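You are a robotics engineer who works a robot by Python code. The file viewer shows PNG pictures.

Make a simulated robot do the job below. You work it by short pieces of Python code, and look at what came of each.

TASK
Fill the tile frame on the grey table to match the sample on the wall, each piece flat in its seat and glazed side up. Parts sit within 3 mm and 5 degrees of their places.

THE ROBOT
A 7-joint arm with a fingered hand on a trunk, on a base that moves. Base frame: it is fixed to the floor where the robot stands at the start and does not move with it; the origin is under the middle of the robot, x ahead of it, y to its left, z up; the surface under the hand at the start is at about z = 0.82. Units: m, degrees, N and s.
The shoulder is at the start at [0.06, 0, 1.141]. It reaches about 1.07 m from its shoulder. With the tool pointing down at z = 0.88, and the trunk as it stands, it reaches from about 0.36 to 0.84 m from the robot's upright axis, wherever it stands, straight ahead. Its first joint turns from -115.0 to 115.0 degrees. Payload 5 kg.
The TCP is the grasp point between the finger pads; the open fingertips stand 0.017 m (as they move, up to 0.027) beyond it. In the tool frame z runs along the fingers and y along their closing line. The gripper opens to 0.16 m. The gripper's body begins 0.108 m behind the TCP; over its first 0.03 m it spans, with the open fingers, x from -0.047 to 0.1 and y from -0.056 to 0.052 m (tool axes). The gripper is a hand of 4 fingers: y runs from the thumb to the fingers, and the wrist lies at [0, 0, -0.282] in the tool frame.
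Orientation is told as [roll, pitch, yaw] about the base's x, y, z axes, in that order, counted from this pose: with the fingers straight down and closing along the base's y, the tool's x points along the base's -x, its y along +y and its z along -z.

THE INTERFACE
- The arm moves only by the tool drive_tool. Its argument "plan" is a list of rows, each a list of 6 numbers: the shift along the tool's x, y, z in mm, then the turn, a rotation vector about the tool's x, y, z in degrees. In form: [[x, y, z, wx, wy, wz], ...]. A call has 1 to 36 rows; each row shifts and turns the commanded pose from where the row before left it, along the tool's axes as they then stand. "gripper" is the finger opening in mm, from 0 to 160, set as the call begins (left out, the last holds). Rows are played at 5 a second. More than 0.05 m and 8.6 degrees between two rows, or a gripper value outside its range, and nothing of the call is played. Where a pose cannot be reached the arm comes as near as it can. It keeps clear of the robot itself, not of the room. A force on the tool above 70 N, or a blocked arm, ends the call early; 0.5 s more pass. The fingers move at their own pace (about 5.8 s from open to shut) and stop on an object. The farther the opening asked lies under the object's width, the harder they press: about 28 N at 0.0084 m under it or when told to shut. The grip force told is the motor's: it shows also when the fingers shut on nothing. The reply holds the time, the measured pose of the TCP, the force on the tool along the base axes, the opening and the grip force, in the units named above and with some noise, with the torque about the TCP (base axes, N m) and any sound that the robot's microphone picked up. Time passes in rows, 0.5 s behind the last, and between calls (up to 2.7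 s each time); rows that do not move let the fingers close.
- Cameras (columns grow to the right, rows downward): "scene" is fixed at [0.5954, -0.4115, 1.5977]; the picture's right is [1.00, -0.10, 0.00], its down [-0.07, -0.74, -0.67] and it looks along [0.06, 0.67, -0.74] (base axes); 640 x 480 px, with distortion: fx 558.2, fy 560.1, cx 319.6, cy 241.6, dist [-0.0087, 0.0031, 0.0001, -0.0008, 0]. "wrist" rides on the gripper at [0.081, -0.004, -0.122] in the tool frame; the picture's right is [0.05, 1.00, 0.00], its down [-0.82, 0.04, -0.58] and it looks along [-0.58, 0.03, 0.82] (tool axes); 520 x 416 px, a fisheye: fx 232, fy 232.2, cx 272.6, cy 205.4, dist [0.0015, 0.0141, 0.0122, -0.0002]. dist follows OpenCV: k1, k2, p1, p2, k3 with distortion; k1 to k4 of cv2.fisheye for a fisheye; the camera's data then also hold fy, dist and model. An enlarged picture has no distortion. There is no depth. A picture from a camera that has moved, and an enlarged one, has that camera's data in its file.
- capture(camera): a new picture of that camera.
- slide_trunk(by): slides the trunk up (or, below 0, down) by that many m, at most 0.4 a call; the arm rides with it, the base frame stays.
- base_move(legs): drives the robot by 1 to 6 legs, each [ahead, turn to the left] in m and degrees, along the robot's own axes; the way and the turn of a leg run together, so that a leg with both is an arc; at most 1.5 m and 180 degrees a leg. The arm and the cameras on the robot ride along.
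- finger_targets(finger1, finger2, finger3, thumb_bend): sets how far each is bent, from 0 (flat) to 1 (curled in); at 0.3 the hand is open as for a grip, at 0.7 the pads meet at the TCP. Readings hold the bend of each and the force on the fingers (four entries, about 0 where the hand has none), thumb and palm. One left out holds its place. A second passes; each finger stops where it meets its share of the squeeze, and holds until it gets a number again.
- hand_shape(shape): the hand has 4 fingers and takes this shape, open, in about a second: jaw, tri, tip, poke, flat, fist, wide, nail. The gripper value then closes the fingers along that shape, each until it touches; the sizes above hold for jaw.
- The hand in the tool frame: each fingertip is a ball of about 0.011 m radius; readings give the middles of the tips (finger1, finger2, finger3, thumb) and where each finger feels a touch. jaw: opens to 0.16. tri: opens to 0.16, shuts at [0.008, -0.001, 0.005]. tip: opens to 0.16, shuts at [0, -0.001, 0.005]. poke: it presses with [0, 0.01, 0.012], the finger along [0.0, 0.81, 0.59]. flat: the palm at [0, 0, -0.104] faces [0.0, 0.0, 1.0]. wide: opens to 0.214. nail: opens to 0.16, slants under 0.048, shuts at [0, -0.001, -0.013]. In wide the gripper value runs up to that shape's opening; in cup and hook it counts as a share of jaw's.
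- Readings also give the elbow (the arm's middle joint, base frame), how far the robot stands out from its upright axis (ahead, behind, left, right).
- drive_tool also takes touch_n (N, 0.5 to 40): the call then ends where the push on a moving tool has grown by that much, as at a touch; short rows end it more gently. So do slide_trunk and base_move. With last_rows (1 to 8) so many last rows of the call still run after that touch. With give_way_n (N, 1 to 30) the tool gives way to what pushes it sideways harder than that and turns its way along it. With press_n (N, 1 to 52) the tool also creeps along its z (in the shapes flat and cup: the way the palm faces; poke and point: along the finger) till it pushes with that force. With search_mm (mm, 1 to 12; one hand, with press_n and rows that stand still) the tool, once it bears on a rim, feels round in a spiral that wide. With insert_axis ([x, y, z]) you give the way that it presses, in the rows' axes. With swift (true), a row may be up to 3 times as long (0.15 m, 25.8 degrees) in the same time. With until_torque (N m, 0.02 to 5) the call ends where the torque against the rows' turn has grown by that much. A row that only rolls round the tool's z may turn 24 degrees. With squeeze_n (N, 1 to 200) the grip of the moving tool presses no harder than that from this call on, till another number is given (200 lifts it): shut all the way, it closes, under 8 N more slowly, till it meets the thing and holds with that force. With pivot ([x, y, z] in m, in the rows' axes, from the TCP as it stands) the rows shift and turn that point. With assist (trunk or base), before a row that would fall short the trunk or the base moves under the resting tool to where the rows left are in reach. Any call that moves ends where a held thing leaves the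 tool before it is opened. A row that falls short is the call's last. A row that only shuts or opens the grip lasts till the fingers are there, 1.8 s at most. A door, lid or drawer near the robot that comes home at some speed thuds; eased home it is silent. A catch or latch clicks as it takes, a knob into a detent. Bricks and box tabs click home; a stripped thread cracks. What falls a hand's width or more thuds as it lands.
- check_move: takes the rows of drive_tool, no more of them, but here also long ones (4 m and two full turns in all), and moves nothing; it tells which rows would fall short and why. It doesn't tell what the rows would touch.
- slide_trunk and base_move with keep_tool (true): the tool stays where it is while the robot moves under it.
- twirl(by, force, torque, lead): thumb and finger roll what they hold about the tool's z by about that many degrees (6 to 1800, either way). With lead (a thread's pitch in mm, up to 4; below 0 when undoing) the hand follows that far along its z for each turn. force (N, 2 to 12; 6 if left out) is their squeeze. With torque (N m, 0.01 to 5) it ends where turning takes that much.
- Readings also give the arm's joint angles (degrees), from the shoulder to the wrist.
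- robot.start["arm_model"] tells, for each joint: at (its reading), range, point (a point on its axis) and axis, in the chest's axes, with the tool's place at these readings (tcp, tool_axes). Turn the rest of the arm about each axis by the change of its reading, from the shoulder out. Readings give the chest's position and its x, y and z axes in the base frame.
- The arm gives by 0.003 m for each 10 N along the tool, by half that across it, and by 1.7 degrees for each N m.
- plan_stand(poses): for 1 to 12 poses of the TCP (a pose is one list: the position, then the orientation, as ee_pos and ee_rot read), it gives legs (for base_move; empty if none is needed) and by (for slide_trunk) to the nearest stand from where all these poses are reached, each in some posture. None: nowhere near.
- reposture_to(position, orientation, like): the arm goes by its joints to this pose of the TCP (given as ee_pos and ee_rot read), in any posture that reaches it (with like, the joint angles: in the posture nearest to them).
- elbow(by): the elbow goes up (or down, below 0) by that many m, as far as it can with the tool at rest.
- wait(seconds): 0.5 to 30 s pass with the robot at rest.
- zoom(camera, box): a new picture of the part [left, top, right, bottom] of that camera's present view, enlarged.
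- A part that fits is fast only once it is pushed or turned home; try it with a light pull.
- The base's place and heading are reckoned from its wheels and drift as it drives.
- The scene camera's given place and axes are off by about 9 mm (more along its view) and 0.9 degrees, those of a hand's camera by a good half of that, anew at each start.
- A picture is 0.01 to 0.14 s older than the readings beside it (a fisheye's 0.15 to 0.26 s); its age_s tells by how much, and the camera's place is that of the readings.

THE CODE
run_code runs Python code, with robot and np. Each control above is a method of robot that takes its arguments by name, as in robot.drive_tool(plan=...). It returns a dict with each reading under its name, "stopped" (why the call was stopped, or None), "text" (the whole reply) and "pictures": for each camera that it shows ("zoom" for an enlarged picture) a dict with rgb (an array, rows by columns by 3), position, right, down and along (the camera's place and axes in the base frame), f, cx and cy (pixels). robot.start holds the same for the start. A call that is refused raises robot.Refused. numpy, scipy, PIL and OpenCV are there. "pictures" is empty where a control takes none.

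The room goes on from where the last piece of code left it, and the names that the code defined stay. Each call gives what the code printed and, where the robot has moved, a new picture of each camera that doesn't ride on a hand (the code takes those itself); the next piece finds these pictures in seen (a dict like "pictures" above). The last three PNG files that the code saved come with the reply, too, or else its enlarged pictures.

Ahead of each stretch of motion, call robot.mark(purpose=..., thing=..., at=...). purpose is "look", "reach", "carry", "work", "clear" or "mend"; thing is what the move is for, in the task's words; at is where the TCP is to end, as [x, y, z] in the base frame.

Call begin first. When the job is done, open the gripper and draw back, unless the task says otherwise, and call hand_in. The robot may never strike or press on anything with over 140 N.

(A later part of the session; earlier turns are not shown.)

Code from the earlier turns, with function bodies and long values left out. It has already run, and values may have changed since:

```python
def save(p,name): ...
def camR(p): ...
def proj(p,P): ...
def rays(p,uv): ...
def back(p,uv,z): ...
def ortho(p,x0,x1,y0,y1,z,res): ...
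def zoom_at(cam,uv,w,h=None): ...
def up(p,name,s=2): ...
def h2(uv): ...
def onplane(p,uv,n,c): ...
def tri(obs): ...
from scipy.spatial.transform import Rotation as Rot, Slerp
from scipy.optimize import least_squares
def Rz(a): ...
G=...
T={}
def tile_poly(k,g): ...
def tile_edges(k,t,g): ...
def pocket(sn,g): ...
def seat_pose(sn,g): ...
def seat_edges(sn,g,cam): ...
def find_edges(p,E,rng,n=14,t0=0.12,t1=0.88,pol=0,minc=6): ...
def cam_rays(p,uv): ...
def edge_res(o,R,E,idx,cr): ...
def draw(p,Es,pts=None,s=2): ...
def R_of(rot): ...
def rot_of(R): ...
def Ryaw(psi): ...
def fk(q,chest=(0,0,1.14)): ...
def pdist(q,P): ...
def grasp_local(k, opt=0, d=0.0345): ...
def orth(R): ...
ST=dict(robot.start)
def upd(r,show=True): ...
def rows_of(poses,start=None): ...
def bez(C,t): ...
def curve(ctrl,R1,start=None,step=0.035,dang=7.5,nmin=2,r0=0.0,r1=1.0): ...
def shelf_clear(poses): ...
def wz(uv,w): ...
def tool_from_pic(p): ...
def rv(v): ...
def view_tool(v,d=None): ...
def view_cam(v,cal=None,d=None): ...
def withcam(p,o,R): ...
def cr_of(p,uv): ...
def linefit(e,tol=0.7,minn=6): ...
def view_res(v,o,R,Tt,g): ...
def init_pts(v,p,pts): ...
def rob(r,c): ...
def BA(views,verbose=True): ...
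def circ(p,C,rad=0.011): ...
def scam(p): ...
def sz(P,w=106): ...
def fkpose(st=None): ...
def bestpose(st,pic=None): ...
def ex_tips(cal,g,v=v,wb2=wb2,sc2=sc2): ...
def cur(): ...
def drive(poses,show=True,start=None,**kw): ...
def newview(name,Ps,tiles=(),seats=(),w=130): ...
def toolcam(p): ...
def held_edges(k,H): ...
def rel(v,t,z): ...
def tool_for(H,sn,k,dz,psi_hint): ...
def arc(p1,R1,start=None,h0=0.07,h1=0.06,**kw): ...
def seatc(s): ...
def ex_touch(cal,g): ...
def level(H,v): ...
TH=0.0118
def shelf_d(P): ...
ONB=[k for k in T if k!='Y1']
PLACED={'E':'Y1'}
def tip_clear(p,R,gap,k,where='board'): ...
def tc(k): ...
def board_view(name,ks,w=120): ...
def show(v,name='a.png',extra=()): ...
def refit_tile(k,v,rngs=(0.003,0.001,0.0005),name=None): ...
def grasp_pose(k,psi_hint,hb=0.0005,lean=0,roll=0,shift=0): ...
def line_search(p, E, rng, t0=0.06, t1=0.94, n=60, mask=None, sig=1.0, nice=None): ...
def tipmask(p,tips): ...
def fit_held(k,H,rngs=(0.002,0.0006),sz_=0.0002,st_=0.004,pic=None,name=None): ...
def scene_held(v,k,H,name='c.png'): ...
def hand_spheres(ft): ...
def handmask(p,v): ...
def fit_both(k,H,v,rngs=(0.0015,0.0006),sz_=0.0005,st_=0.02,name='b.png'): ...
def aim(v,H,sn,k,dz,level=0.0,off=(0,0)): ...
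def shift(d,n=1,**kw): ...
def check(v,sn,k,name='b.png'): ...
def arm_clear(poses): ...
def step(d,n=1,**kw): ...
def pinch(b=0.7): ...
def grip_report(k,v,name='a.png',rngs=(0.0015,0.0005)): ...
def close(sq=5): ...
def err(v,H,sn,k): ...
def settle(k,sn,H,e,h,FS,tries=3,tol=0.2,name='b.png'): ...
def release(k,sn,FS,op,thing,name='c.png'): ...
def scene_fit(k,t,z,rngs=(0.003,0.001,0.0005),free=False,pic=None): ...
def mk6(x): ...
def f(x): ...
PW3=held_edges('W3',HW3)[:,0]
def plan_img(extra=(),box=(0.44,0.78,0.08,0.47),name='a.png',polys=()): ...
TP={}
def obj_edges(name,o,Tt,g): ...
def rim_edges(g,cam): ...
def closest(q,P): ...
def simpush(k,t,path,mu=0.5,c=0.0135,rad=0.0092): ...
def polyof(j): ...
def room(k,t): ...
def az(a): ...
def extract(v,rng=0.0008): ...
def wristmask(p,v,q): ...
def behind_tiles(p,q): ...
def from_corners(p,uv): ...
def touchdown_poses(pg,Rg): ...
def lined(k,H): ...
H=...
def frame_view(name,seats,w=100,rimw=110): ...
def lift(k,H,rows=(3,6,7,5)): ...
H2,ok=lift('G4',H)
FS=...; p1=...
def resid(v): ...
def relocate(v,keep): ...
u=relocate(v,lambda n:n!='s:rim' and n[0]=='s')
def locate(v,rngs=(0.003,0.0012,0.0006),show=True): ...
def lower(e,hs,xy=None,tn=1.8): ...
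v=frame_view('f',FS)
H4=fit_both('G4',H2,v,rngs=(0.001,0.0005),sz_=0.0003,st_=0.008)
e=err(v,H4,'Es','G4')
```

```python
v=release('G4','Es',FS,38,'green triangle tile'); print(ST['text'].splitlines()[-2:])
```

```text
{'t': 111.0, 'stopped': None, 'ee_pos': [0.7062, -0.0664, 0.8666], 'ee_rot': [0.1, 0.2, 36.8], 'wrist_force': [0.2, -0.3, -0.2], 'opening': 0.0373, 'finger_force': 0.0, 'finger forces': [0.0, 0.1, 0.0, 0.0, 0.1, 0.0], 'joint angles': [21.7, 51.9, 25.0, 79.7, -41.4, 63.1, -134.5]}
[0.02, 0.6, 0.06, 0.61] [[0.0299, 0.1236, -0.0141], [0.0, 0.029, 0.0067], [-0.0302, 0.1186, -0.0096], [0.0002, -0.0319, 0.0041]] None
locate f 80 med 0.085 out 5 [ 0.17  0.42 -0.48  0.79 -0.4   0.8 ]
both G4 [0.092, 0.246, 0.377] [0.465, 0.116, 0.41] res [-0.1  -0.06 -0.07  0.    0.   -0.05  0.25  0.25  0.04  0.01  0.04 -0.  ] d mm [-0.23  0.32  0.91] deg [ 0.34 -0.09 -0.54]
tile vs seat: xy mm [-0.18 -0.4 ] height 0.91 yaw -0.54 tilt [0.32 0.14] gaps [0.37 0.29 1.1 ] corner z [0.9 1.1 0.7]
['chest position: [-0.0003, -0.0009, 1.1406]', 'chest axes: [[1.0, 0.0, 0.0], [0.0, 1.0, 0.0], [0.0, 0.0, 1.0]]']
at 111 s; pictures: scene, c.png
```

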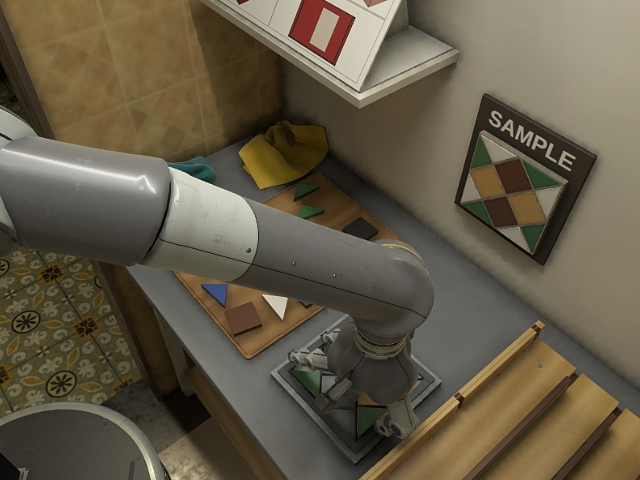

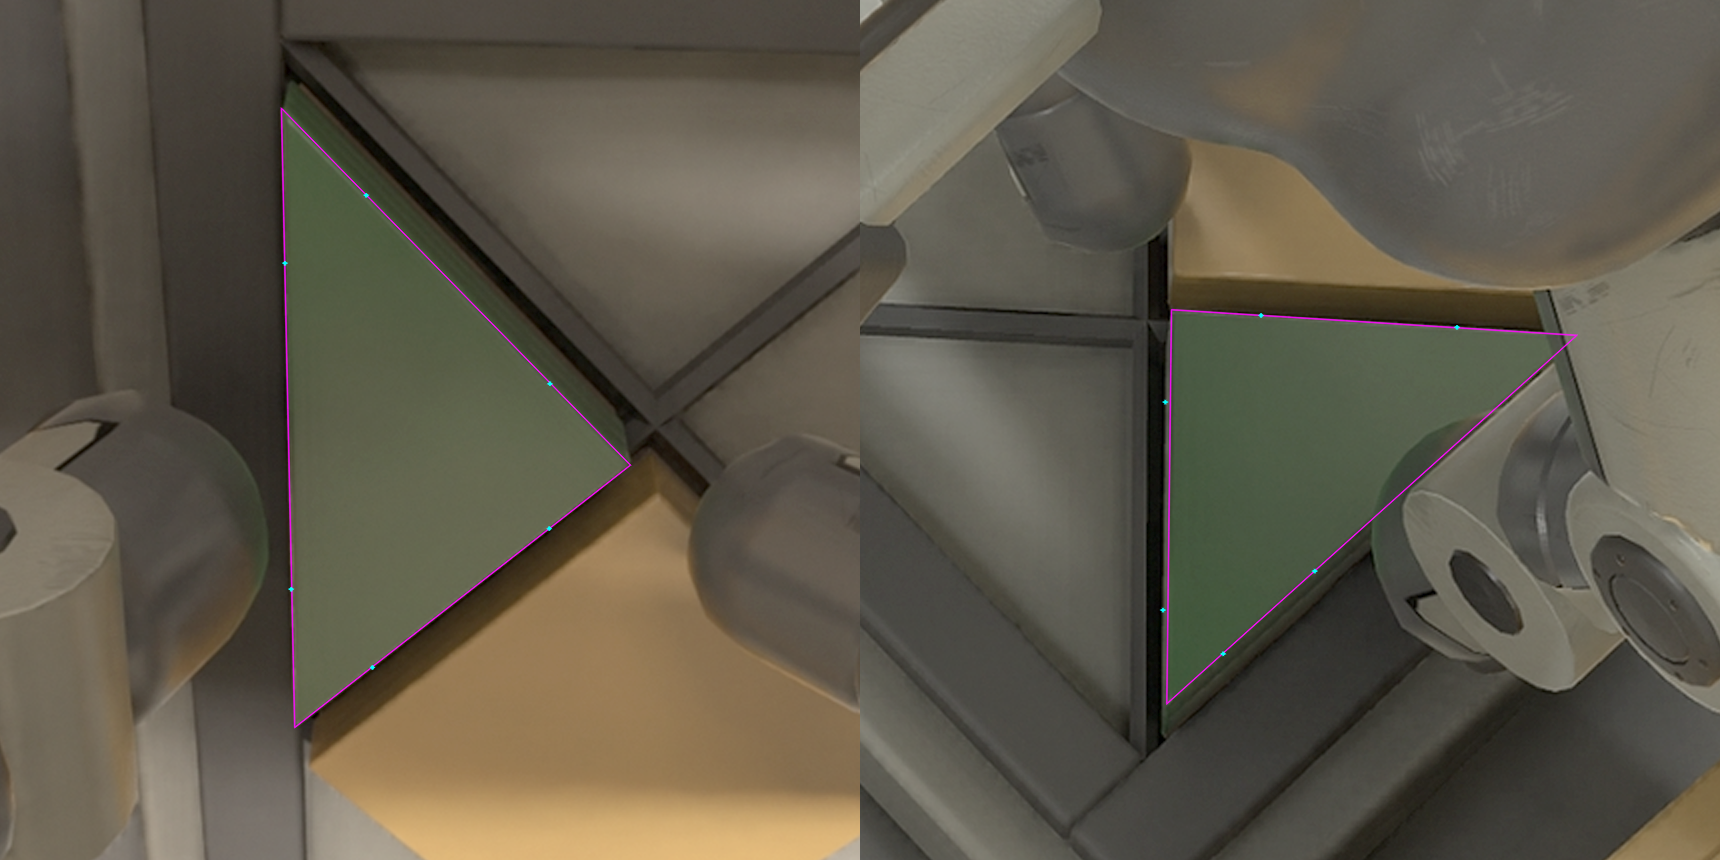

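```python
PLACED['Es']='G4'; vlast=v
pg,Rg,gap=grasp_pose('B2',35,hb=0,roll=0); print(pg,rot_of(Rg),tip_clear(pg,Rg,0.055,'B2'),pdist((pg+Rg@[0,0.0385,0])[:2],PW3[:,:2]))
robot.mark(purpose='reach',thing='brown square tile',at=pg.tolist())
st=view_tool(vlast); ps=arc(pg+[0,0,0.024],Rg,st,h0=0.035,h1=0.02); print(arm_clear(ps))
r=drive(ps,start=st,gripper=55); print(r['fingertips'])
v=board_view('b',['B2','W4','B1','Y2','W2']); show(v); print((view_tool(v)[0]-pg)@Rg*1000); H=grip_report('B2',v,name='b.png')
```

```text
[0.6378 0.1708 0.8438] [ 0.      0.     34.7585] {'f2': (2.6, 'W3'), 'th': (33.0, 'rim1'), 'f1': (50.1, 'W2'), 'f3': (6.8, 'W2'), 'f1s': (28.2, 'W3'), 'f3s': (-7.2, 'W2')} 0.013570777337052382
[227 212 188 161 131 102  76  55  40  34  34]
{'t': 113.6, 'stopped': None, 'ee_pos': [0.6393, 0.1699, 0.8672], 'ee_rot': [0.4, 0.0, 34.6], 'wrist_force': [0.0, 0.5, -0.3], 'opening': 0.0534, 'finger_force': 0.1, 'finger forces': [0.0, 0.0, 0.0, 0.1, 0.0, 0.1], 'joint angles': [2.1, 46.3, 26.3, 90.9, -40.0, 56.9, -106.1]}
[[0.0303, 0.1216, -0.0119], [-0.0002, 0.0378, 0.0067], [-0.0303, 0.1255, -0.0146], [-0.0007, -0.04, 0.0038]]
locate b 28 med 0.075 out 2 [ 0.12  0.39  1.31  1.06 -1.94 -1.27]
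[ -0.9335   0.0086 -25.8758]
held B2 step [0.099, 0.052, 0.232, 0.098] res [-0.04 -0.01  0.15  0.15 -0.01 -0.03  0.14  0.15] d mm [-0.2  -0.05  0.5 ] deg [0.09 0.14 0.16]
tips in tile axes mm [[1.3, 37.9, 25.6], [0.9, -39.9, 28.3]]
at 114 s; pictures: scene, a.png, b.png
```

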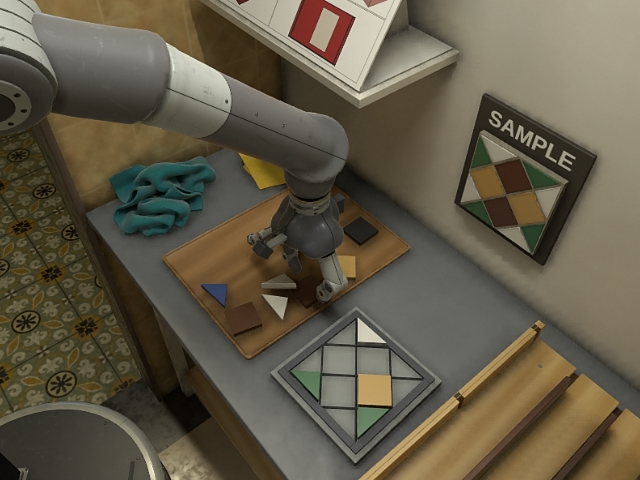

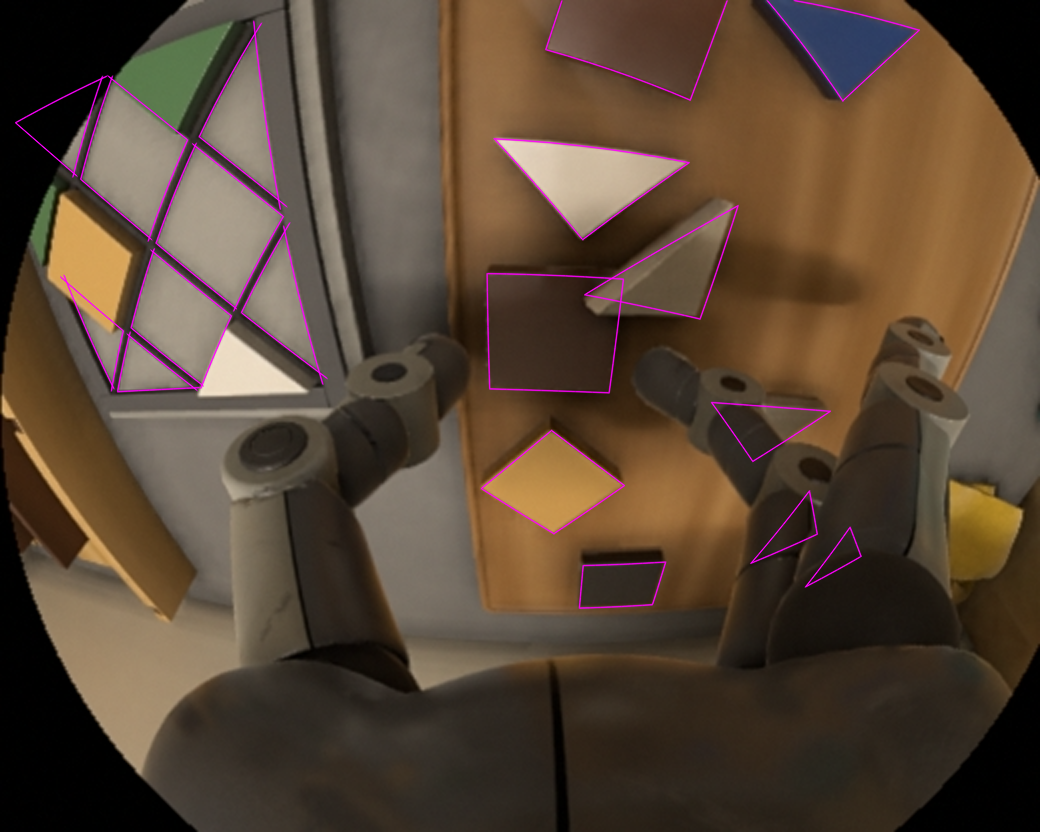

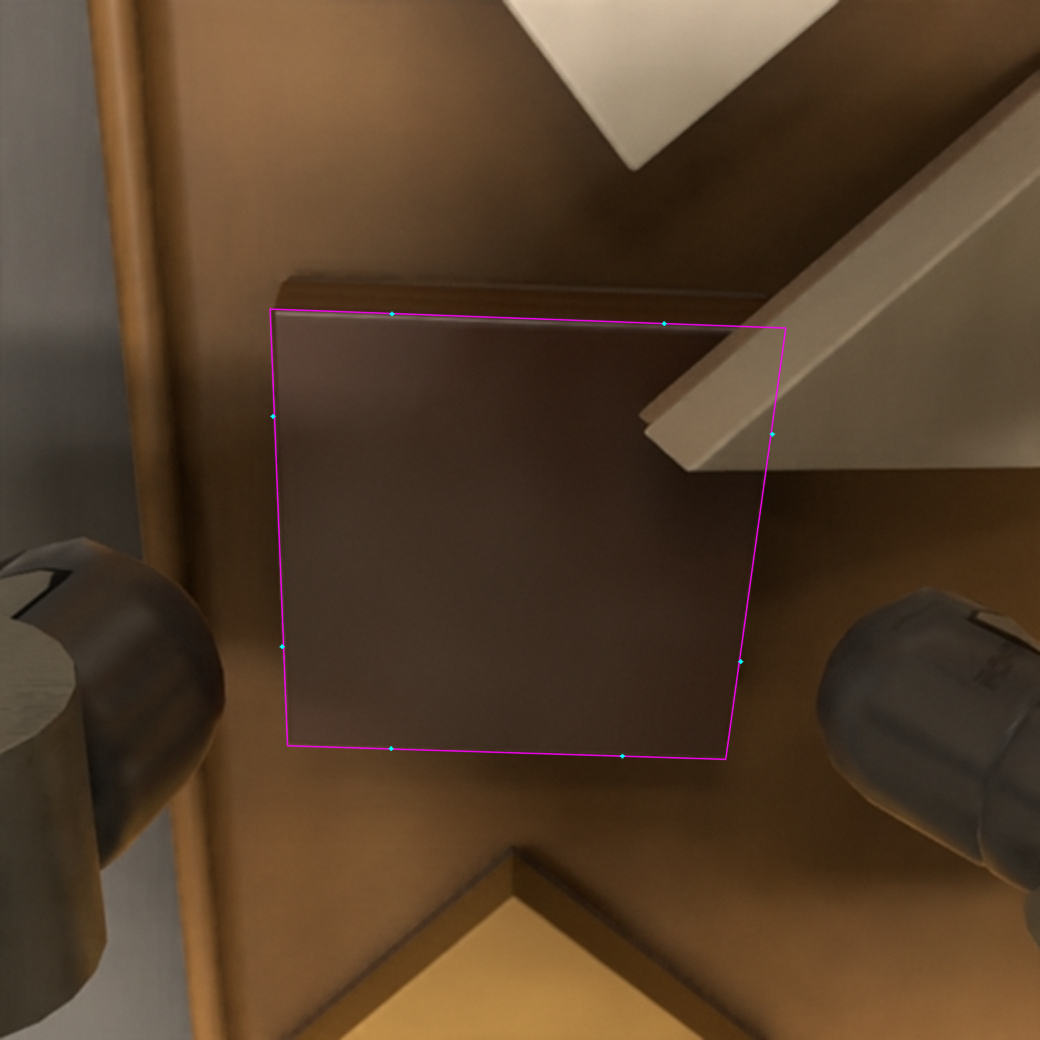

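```python
TP['Es']=scene_fit('G4',seat_pose('Es',G)[0],G['fz']+TH,rngs=(0.0015,0.0006))
for sn,k in PLACED.items():
    t=scene_fit(k,TP[sn],G['fz']+TH,rngs=(0.001,0.0005)); print('   vs seat',np.round((t-seat_pose(sn,G)[0])*[1000,1000,57.3],2)); TP[sn]=t
ey=Rg[:,1]; robot.mark(purpose='reach',thing='brown square tile',at=(pg+ey*0.012).tolist())
ps=[(pg+ey*y+[0,0,z]-Rg[:,0]*0.0005,Rg) for y,z in((0,0.02),(0,0.013),(0,0.007),(0.002,0.005),(0.005,0.0048),(0.008,0.0048),(0.0105,0.0046),(0.012,0.0035))]
r=drive(ps,start=view_tool(v),gripper=51); print(r['fingertips'],r.get('touch'))
v=board_view('b',['W4','B1','Y2','BL']); show(v); print((view_tool(v)[0]-pg)@Rg*1000)
T['B2'][:2]+=ey[:2]*0.0085; H=grip_report('B2',v,name='b.png',rngs=(0.0025,0.001,0.0005))
```

```text
G4 [ 0.7071 -0.0711] 127.2 [-0.09 -0.11 -0.19 -0.15 -0.11 -0.12]
Y1 [ 0.7239 -0.0303] 82.6 [-0.01 -0.    0.04  0.01 -0.02  0.01  0.02  0.02]
   vs seat [ 0.61 -0.05 -0.09]
G1 [ 0.6299 -0.0069] 37.2 [0.05 0.1  0.1  0.11 0.04 0.1 ]
   vs seat [ 0.78  0.2  -0.54]
W1 [0.7238 0.066 ] 217.7 [0.04 0.02 0.05 0.03 0.   0.05]
   vs seat [-0.82 -0.71 -0.03]
G4 [ 0.7071 -0.0712] 127.2 [-0.08 -0.11 -0.18 -0.15 -0.11 -0.11]
   vs seat [ 0.17 -0.01 -0.48]
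{'t': 115.7, 'stopped': None, 'ee_pos': [0.6302, 0.1801, 0.8477], 'ee_rot': [-0.3, 0.1, 34.7], 'wrist_force': [1.0, -0.6, 2.3], 'opening': 0.0517, 'finger_force': 0.2, 'finger forces': [0.0, 0.0, 0.0, 0.0, 2.8, 0.0], 'joint angles': [0.3, 47.6, 25.3, 91.9, -40.7, 54.4, -103.0]}
[[0.0296, 0.1252, -0.0151], [-0.0004, 0.0358, 0.0059], [-0.0303, 0.1255, -0.0146], [-0.0008, -0.0389, 0.004]] [None, None, None, [-0.0007, -0.0297, 0.0112]]
locate b 24 med 0.03 out 1 [ 0.34  0.65 -0.18  1.12 -0.08 -0.87]
[ 0.5149 11.9171 -4.3018]
held B2 step [0.1, 0.052, 0.243, 0.066] res [-0.03  0.03  0.06 -0.04  0.05 -0.05 -0.06  0.09] d mm [-0.49 -1.95  0.03] deg [-0.01 -0.07  0.57]
tips in tile axes mm [[0.4, 41.1, 5.1], [-0.4, -33.5, 7.3]]
at 116 s; pictures: scene, a.png, b.png
```

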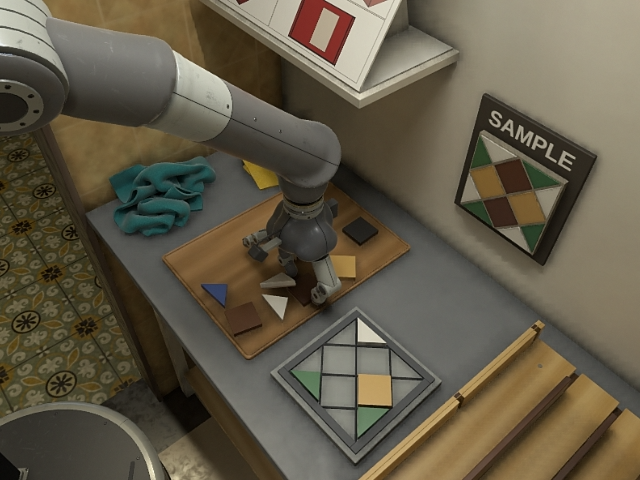

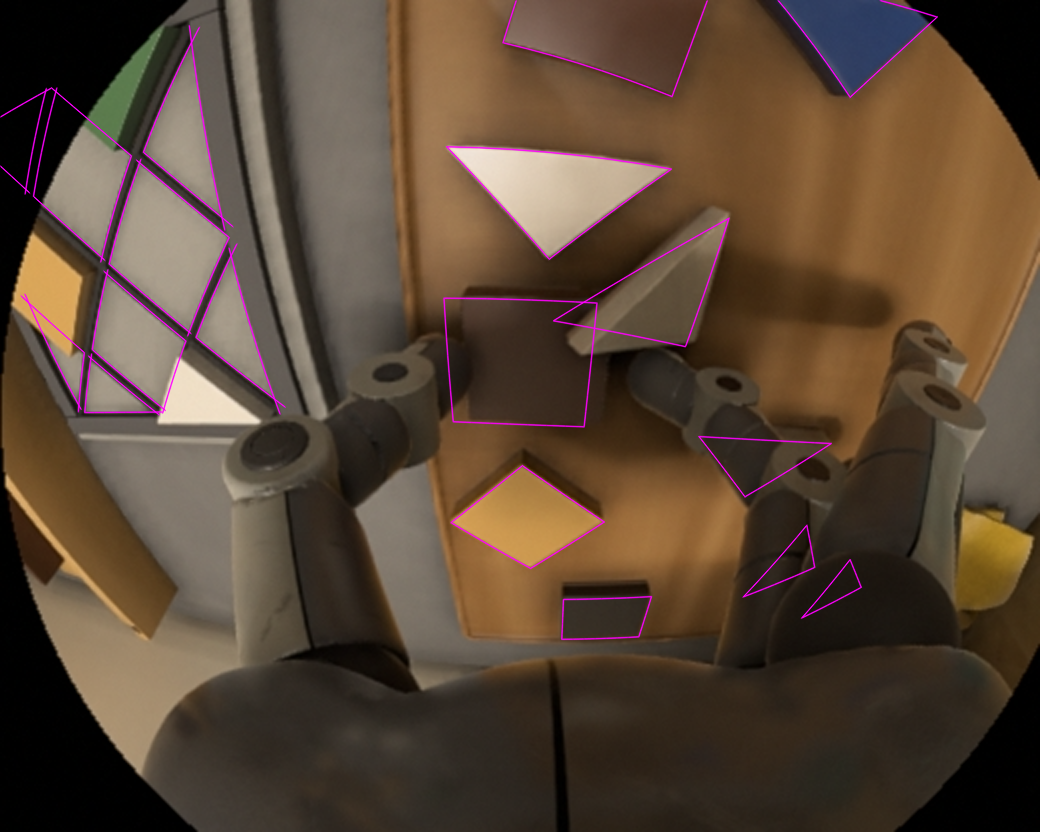

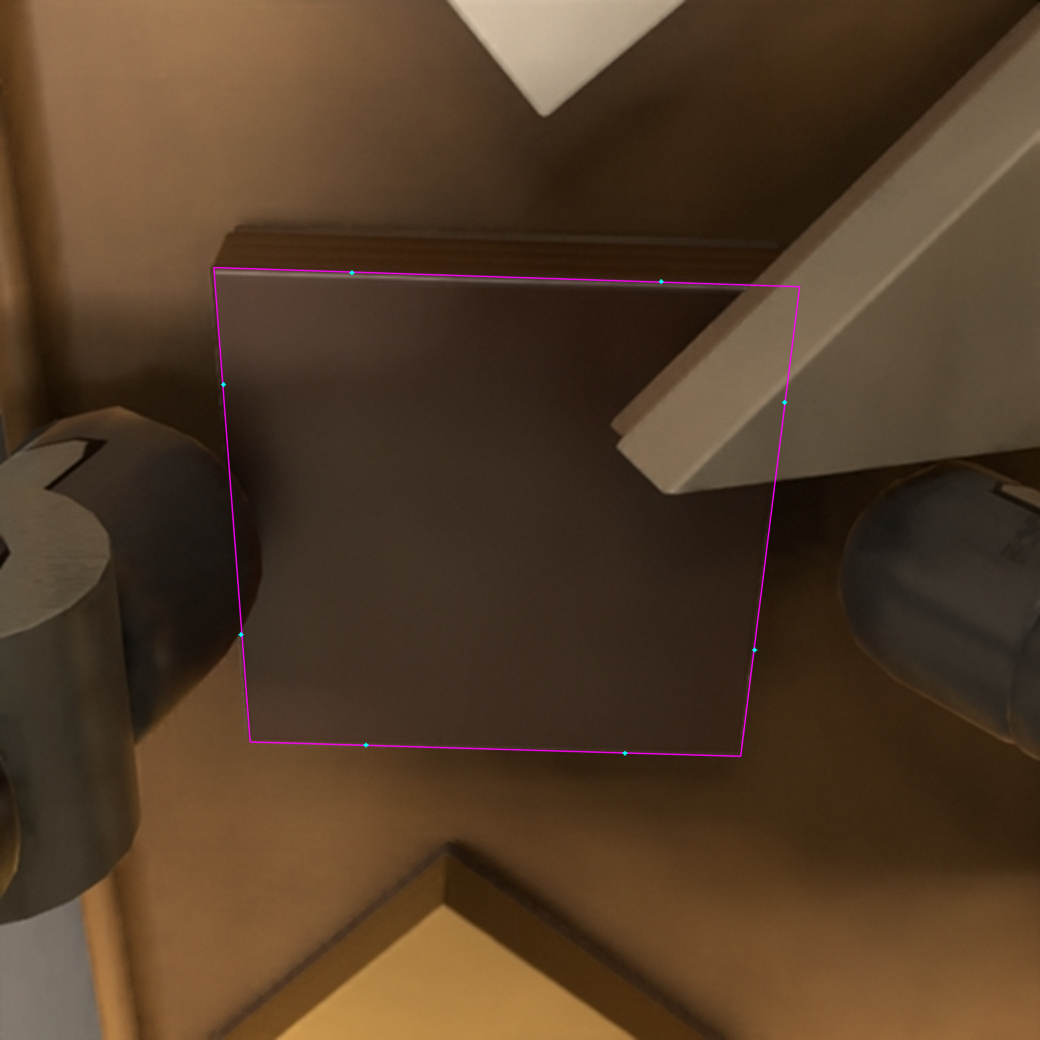

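```python
r=upd(robot.drive_tool(plan=[[0,2,-0.8,0,0,0],[0,1.5,0,0,0,0],[-0.5,-1.5,0.3,0,0,-0.5],[0,-1.2,1.2,0,0,0]])); print(r.get('touch'))
r=upd(robot.drive_tool(plan=[[0,0,z,0,0,0] for z in(1.2,1,0.8,0.8,0.8,0.8)],touch_n=2)); print(r['fingertips'],r.get('touch'))
v=board_view('b',['W4','B1','Y2','BL']); print((view_tool(v)[0]-pg)@Rg*1000)
T['B2'][:2]+=ey[:2]*0.0015; refit_tile('B2',v,rngs=(0.002,0.0006)); H=grip_report('B2',v,name='b.png')
```

```text
{'t': 116.7, 'stopped': None, 'ee_pos': [0.6298, 0.1821, 0.8463], 'ee_rot': [0.0, -0.1, 35.1], 'wrist_force': [0.1, -0.6, 0.5], 'opening': 0.0509, 'finger_force': 0.0, 'finger forces': [0.1, 0.1, 0.1, 0.1, 1.1, 0.0], 'joint angles': [0.5, 47.8, 25.6, 92.0, -40.5, 53.8, -103.3]}
[None, None, None, [0.0001, -0.0272, 0.009]]
{'t': 118.1, 'stopped': "stopped in row 4: the force on the tool changed by as much as was asked; the commanded pose now lies on the row's line, as far along as the tool got", 'ee_pos': [0.6297, 0.1828, 0.8447], 'ee_rot': [0.0, -0.2, 35.1], 'wrist_force': [-0.3, 0.4, 1.4], 'opening': 0.0509, 'finger_force': 0.1, 'finger forces': [0.0, 0.1, 0.0, 0.0, 1.0, 0.0], 'joint angles': [0.5, 48.0, 25.5, 92.0, -40.5, 53.6, -103.2]}
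[[0.0296, 0.1252, -0.0151], [-0.0004, 0.0358, 0.0059], [-0.0303, 0.1255, -0.0146], [0.0004, -0.0383, 0.0044]] [None, None, None, [0.0025, -0.0406, 0.018]]
locate b 24 med 0.033 out 0 [ 0.29 -0.16 -0.35  0.57  0.22 -0.1 ]
[-0.1164 13.0556 -0.3147]
held B2 step [0.11, 0.045, 0.233, 0.104] res [-0.    0.05  0.09  0.25  0.04  0.    0.24  0.09] d mm [-0.19  2.35  0.22] deg [ 0.02 -0.01  1.28]
held B2 step [0.11, 0.045, 0.234, 0.098] res [-0.03  0.02  0.12  0.11 -0.   -0.01  0.13  0.1 ] d mm [-0.13 -0.05  0.49] deg [0.1  0.06 0.13]
tips in tile axes mm [[1.1, 36.6, 0.8], [-0.2, -37.5, 2.3]]
at 118 s; pictures: scene, b.png
```

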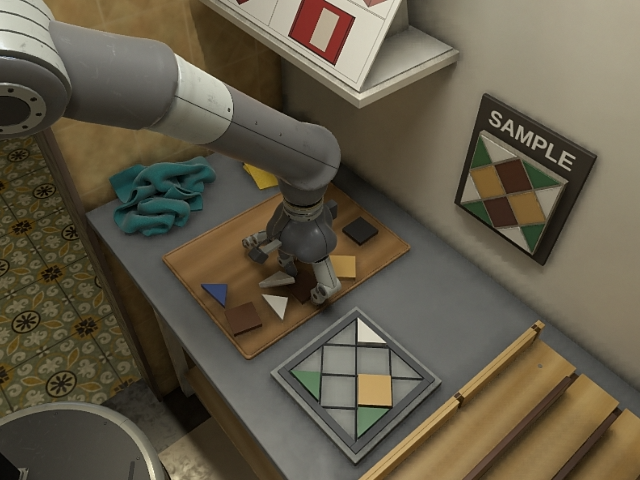

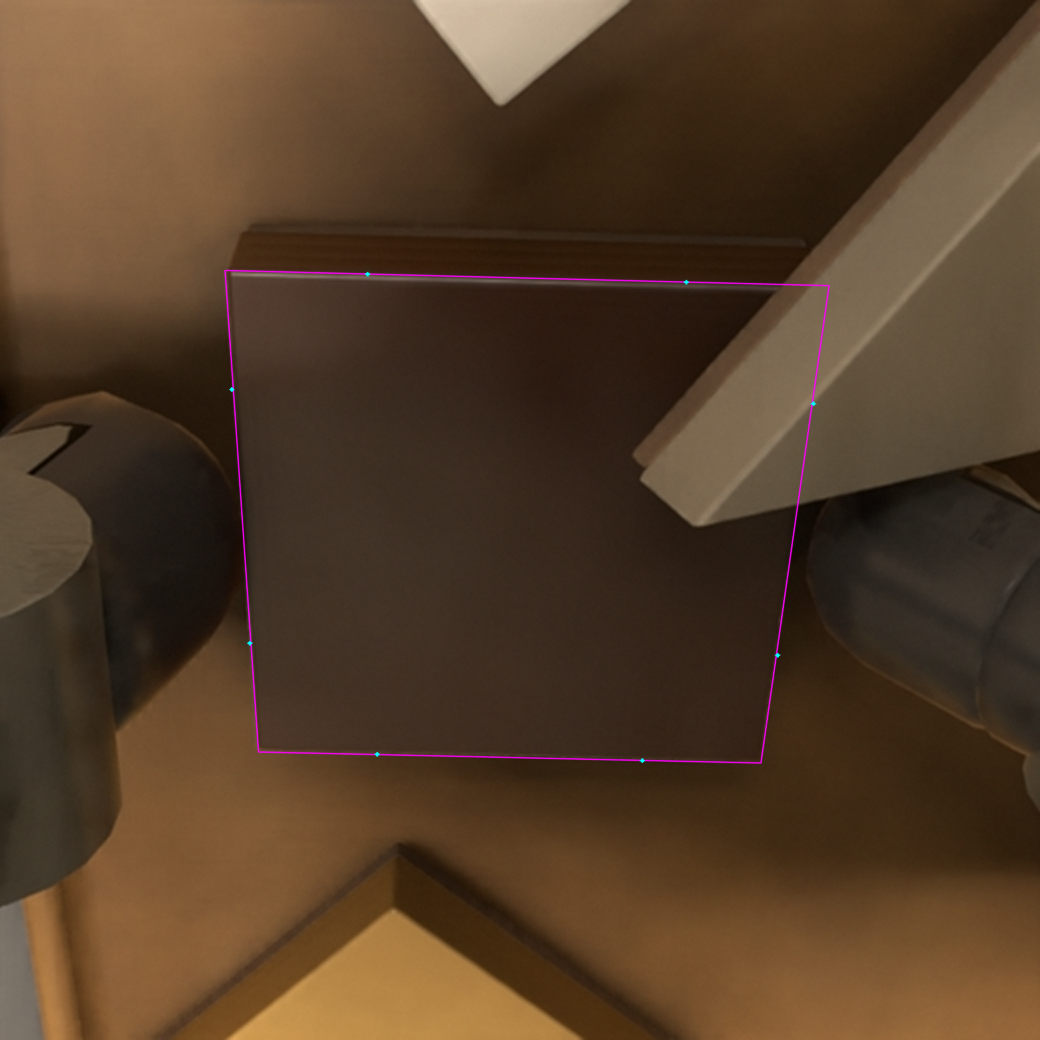

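```python
close(); v=board_view('b',['W4','B1','Y2','BL']); H=grip_report('B2',v,name=None)
p1,R1=tool_for(H,'S','B2',0.0,-7); robot.mark(purpose='carry',thing='brown square tile',at=p1.tolist())
r=upd(robot.drive_tool(plan=[[*d,0,0,0] for d in((-3,0,-1.5),(-5,0,-2.5),(-4,-2,-2.5),(-2,-6,-3),(0,-8,-4),(1,-7,-5),(1,-3,-4))])); print(r['bend'],r.get('touch'))
ONB.remove('B2'); H2,_=fit_held('B2',H,name='b.png',rngs=(0.001,0.0005),sz_=0.0004,st_=0.01)
v=board_view('b',['W4','B1','Y2','BL']); show(v)
```

```text
{'t': 119.2, 'stopped': None, 'ee_pos': [0.6299, 0.1827, 0.8446], 'ee_rot': [0.1, -0.2, 35.1], 'wrist_force': [0.1, 0.9, 0.6], 'opening': 0.0456, 'finger_force': 5.1, 'finger forces': [0.1, 4.5, 0.0, 0.1, 5.8, 0.0], 'joint angles': [0.6, 48.0, 25.6, 92.0, -40.5, 53.6, -103.2]}
[0.1, 0.59, 0.11, 0.59] [[0.0306, 0.1141, -0.0071], [0.0004, 0.0335, 0.0059], [-0.0309, 0.1139, -0.0059], [-0.0001, -0.0353, 0.0044]] [None, [0.0003, 0.025, 0.0073], None, [0.0017, -0.0291, 0.0095]] [0.24, -0.28, 0.86]
locate b 24 med 0.033 out 2 [ 0.14  0.03 -0.86  0.28  0.63  0.78]
held B2 step [0.109, 0.028, 0.23, 0.088] res [ 0.   -0.    0.17  0.08  0.   -0.    0.07  0.17] d mm [-0.08  0.6   0.56] deg [ 0.04 -0.05  0.22]
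tips in tile axes mm [[1.1, 33.7, 0.4], [-0.2, -35.1, 1.8]]
{'t': 121.1, 'stopped': None, 'ee_pos': [0.6551, 0.1666, 0.8682], 'ee_rot': [0.1, 0.0, 35.3], 'wrist_force': [-0.2, 0.1, -0.5], 'opening': 0.0454, 'finger_force': 5.3, 'finger forces': [0.1, 4.7, 0.1, 0.0, 4.4, 0.0], 'joint angles': [2.1, 48.0, 26.0, 87.7, -40.5, 58.5, -108.2]}
[0.22, 0.59, 0.22, 0.59] [None, [0.0, 0.0252, 0.0074], None, [-0.0001, -0.025, 0.0075]]
held B2 step [0.099, 0.089, 0.209, 0.092] res [-0.01 -0.01  0.04 -0.06 -0.05  0.04 -0.02 -0.01] d mm [ 0.    0.19 -0.31] deg [ 0.4  -0.    0.18]
locate b 24 med 0.031 out 0 [ 1.08  0.79 -1.51  0.3  -0.51  1.96]
at 121 s; pictures: scene, b.png, a.png
```

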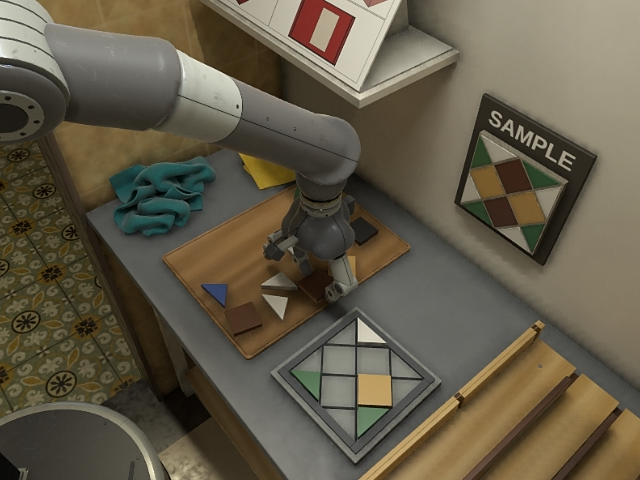

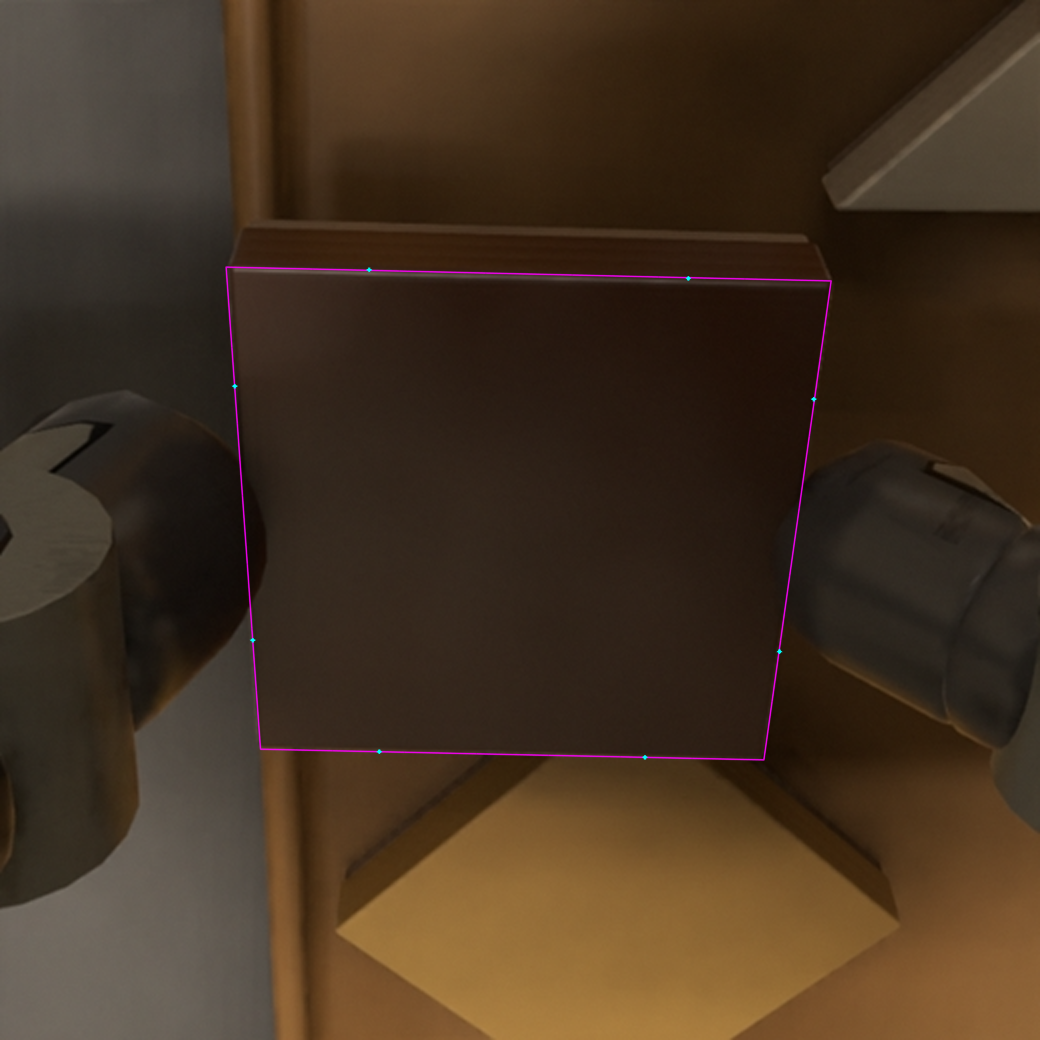

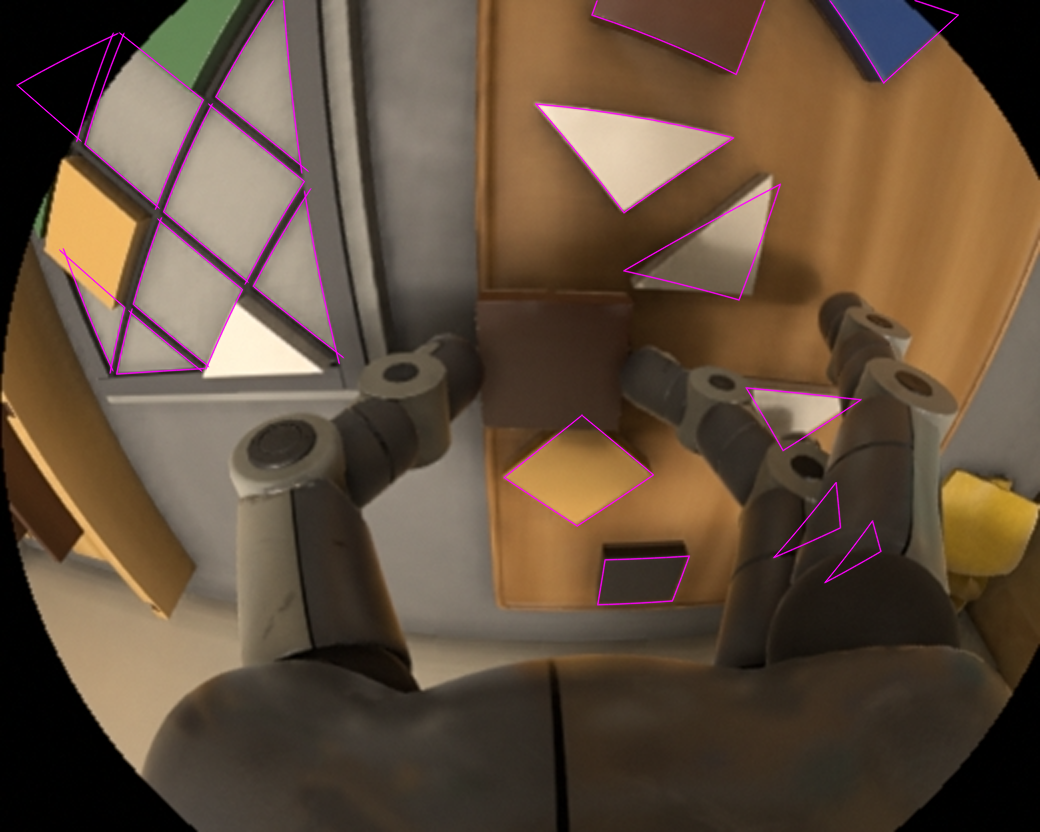

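```python
LEANING=False
def tipped(p1,R1,H,deg):
    b=H[0]-H[1][:,2]*TH; R2=R1@rv([np.radians(deg),0,0]); return p1+R1@b-R2@b,R2
p1,R1=tipped(*tool_for((H2[0],H[1]),'S','B2',0.009,-7),H2,-2.3)
st=view_tool(v); ps=arc(p1,R1,st,h0=0.01,h1=0.02,step=0.03); print(arm_clear(ps),[float(round(p[2],3)) for p,_ in ps],tip_clear(p1-[0,0,.007],R1,0.045,'B2'))
r=drive(ps,start=st); print(r['bend'],r.get('touch'))
if not r['stopped']:
    FS=['Se','W','Ws','Wn','N','En','Ne']; v=frame_view('f',FS); show(v); H3=fit_both('B2',H2,v,rngs=(0.001,0.0005),sz_=0.0003,st_=0.008); e=err(v,H3,'S','B2'); e2=err(v,H2,'S','B2')
```

```text
[ 27  38  56  80 106 133 159 181 198 202] [0.872, 0.874, 0.876, 0.877, 0.878, 0.879, 0.878, 0.877, 0.873, 0.862] {'f2': (18.3, 'E'), 'th': (1.9, 'rim2'), 'f1': (24.3, 'rim1'), 'f3': (13.6, 'Nw'), 'f1s': (5.7, 'rim1'), 'f3s': (-1.3, 'Nw')}
{'t': 123.6, 'stopped': None, 'ee_pos': [0.6713, -0.0239, 0.8651], 'ee_rot': [2.0, -0.2, -8.2], 'wrist_force': [-0.6, 0.0, -0.1], 'opening': 0.0454, 'finger_force': 5.5, 'finger forces': [0.1, 4.6, 0.0, 0.1, 4.5, 0.0], 'joint angles': [15.8, 45.7, 17.9, 89.6, -29.3, 54.5, -89.0]}
[0.22, 0.59, 0.22, 0.59] [None, [0.0, 0.0254, 0.007], None, [0.0001, -0.0248, 0.0074]]
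locate f 86 med 0.076 out 2 [ 0.17  1.79 -0.44  0.64  1.03 -0.07]
both B2 [0.138, 0.097, 0.117, 0.211] [0.342, 0.303] res [-0.04 -0.06  0.04  0.16  0.06  0.01  0.04  0.15  0.23  0.23 -0.01 -0.01] d mm [ 0.13 -0.02 -0.32] deg [-0.11  0.46 -0.25]
tile vs seat: xy mm [0.17 0.79] height 10.54 yaw -0.01 tilt [ 0.1  -2.23] gaps [-0.1   0.75  1.51  0.61] corner z [ 9.4 11.3 11.7  9.8]
tile vs seat: xy mm [0.14 0.82] height 10.87 yaw 0.23 tilt [-0.37 -2.28] gaps [-0.22  0.62  1.44  0.55] corner z [ 9.9 11.9 11.8  9.8]
at 124 s; pictures: scene, a.png, b.png
```

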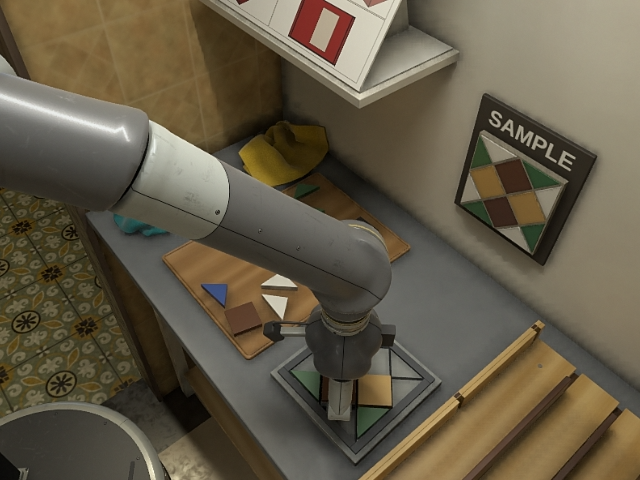

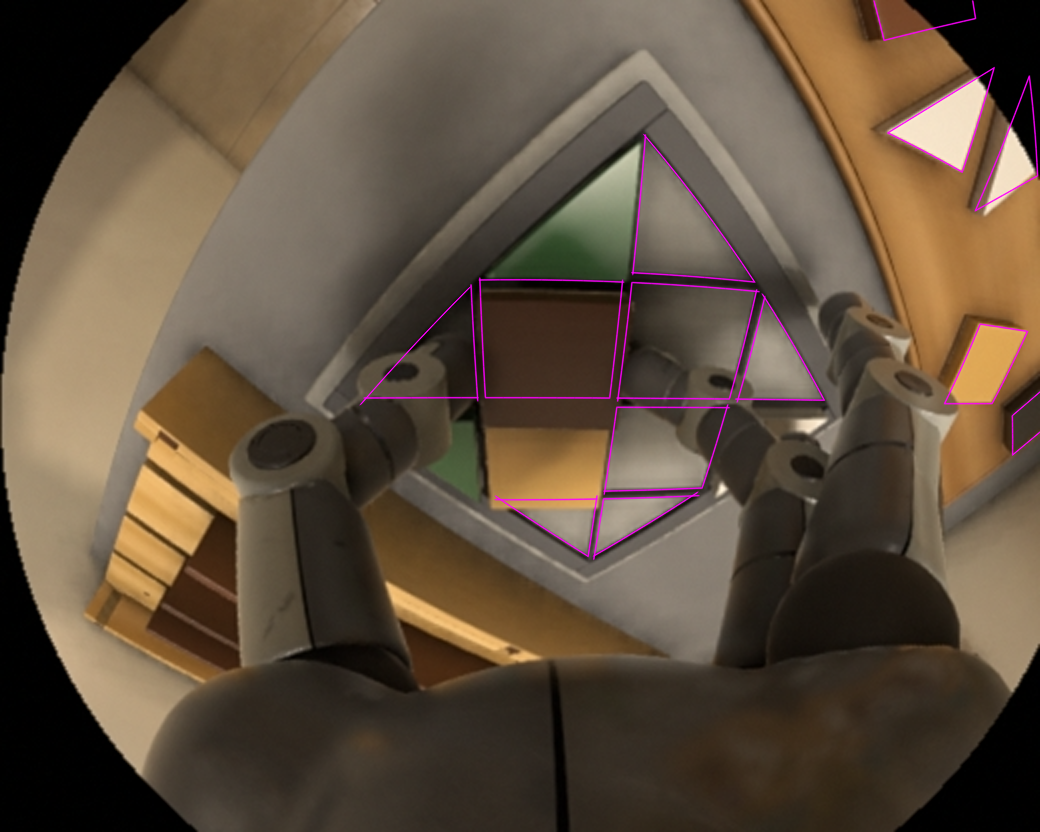

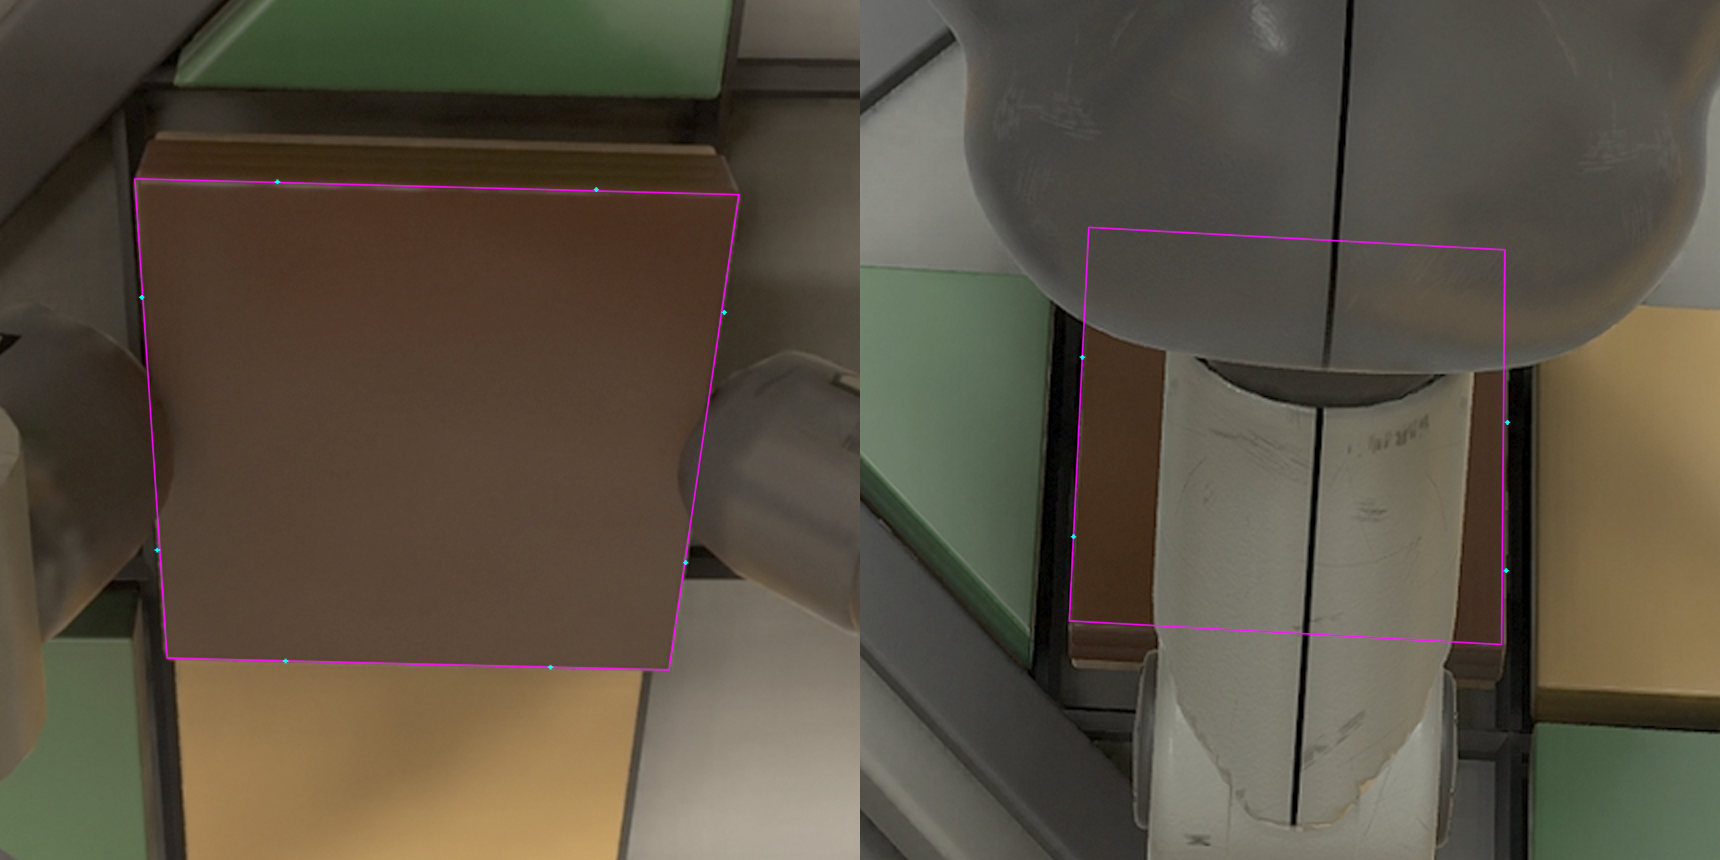

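```python
lower(e,[8.5,6,4.5,3.2,2.2,1.6],xy=[0.15,0.8])
v=frame_view('f',FS); H4=fit_both('B2',H3,v,rngs=(0.001,0.0005),sz_=0.0003,st_=0.008); e=err(v,H4,'S','B2')
if e['gap']>0.05 or e['h']<2.2: v=release('B2','S',FS,51,'brown square tile')
```

```text
{'t': 125.7, 'stopped': "stopped in row 6: the force on the tool changed by as much as was asked; the commanded pose now lies on the row's line, as far along as the tool got", 'ee_pos': [0.6713, -0.025, 0.8561], 'ee_rot': [2.0, -0.3, -8.2], 'wrist_force': [-0.9, 1.1, 1.3], 'opening': 0.0454, 'finger_force': 4.9, 'finger forces': [0.0, 5.1, 0.1, 0.1, 4.9, 0.0], 'joint angles': [15.7, 46.5, 17.7, 89.6, -29.3, 53.5, -88.6]}
[0.22, 0.59, 0.22, 0.59] [None, [-0.0004, 0.0249, 0.0069], None, [0.0005, -0.0261, 0.0069]]
locate f 82 med 0.069 out 2 [-0.06  0.71 -0.49 -0.46  0.05  0.79]
both B2 [0.27, 0.285, 0.125, 0.168] [0.447, 0.328] res [ 0.07  0.03  0.02  0.03  0.18  0.05 -0.03  0.1   0.21  0.21  0.04  0.05] d mm [-0.11  0.36  0.36] deg [-0.25 -1.63  0.02]
tile vs seat: xy mm [ 0.52 -0.65] height 2.06 yaw 0.03 tilt [-1.58 -1.69] gaps [1.26 1.26 0.11 0.07] corner z [1.8 3.5 2.3 0.7]
{'t': 126.6, 'stopped': None, 'ee_pos': [0.6716, -0.0248, 0.8561], 'ee_rot': [2.0, -0.3, -8.2], 'wrist_force': [-0.2, 0.5, 0.6], 'opening': 0.049, 'finger_force': 0.0, 'finger forces': [0.0, 0.1, 0.0, 0.1, 1.2, 0.1], 'joint angles': [15.7, 46.5, 17.8, 89.6, -29.3, 53.5, -88.6]}
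[0.22, 0.57, 0.22, 0.58] [[0.0302, 0.1013, 0.0023], [0.0006, 0.0367, 0.0067], [-0.0302, 0.1011, 0.0007], [-0.0008, -0.0374, 0.0042]] [None, None, None, [0.0064, -0.0442, 0.0146]]
locate f 82 med 0.058 out 2 [ 0.01  0.1  -0.53 -1.67 -0.18 -0.23]
both B2 [0.316, 0.311, 0.124, 0.268] [0.467, 0.319] res [-0.02 -0.02  0.02  0.1   0.05  0.    0.02  0.11  0.23  0.23  0.03  0.03] d mm [ 0.28 -0.51  0.55] deg [0.11 0.26 0.21]
tile vs seat: xy mm [ 0.16 -0.51] height 0.55 yaw 0.21 tilt [ 0.25 -0.15] gaps [1.09 0.82 0.11 0.37] corner z [0.4 0.5 0.7 0.6]
at 127 s; pictures: scene, b.png, c.png
```

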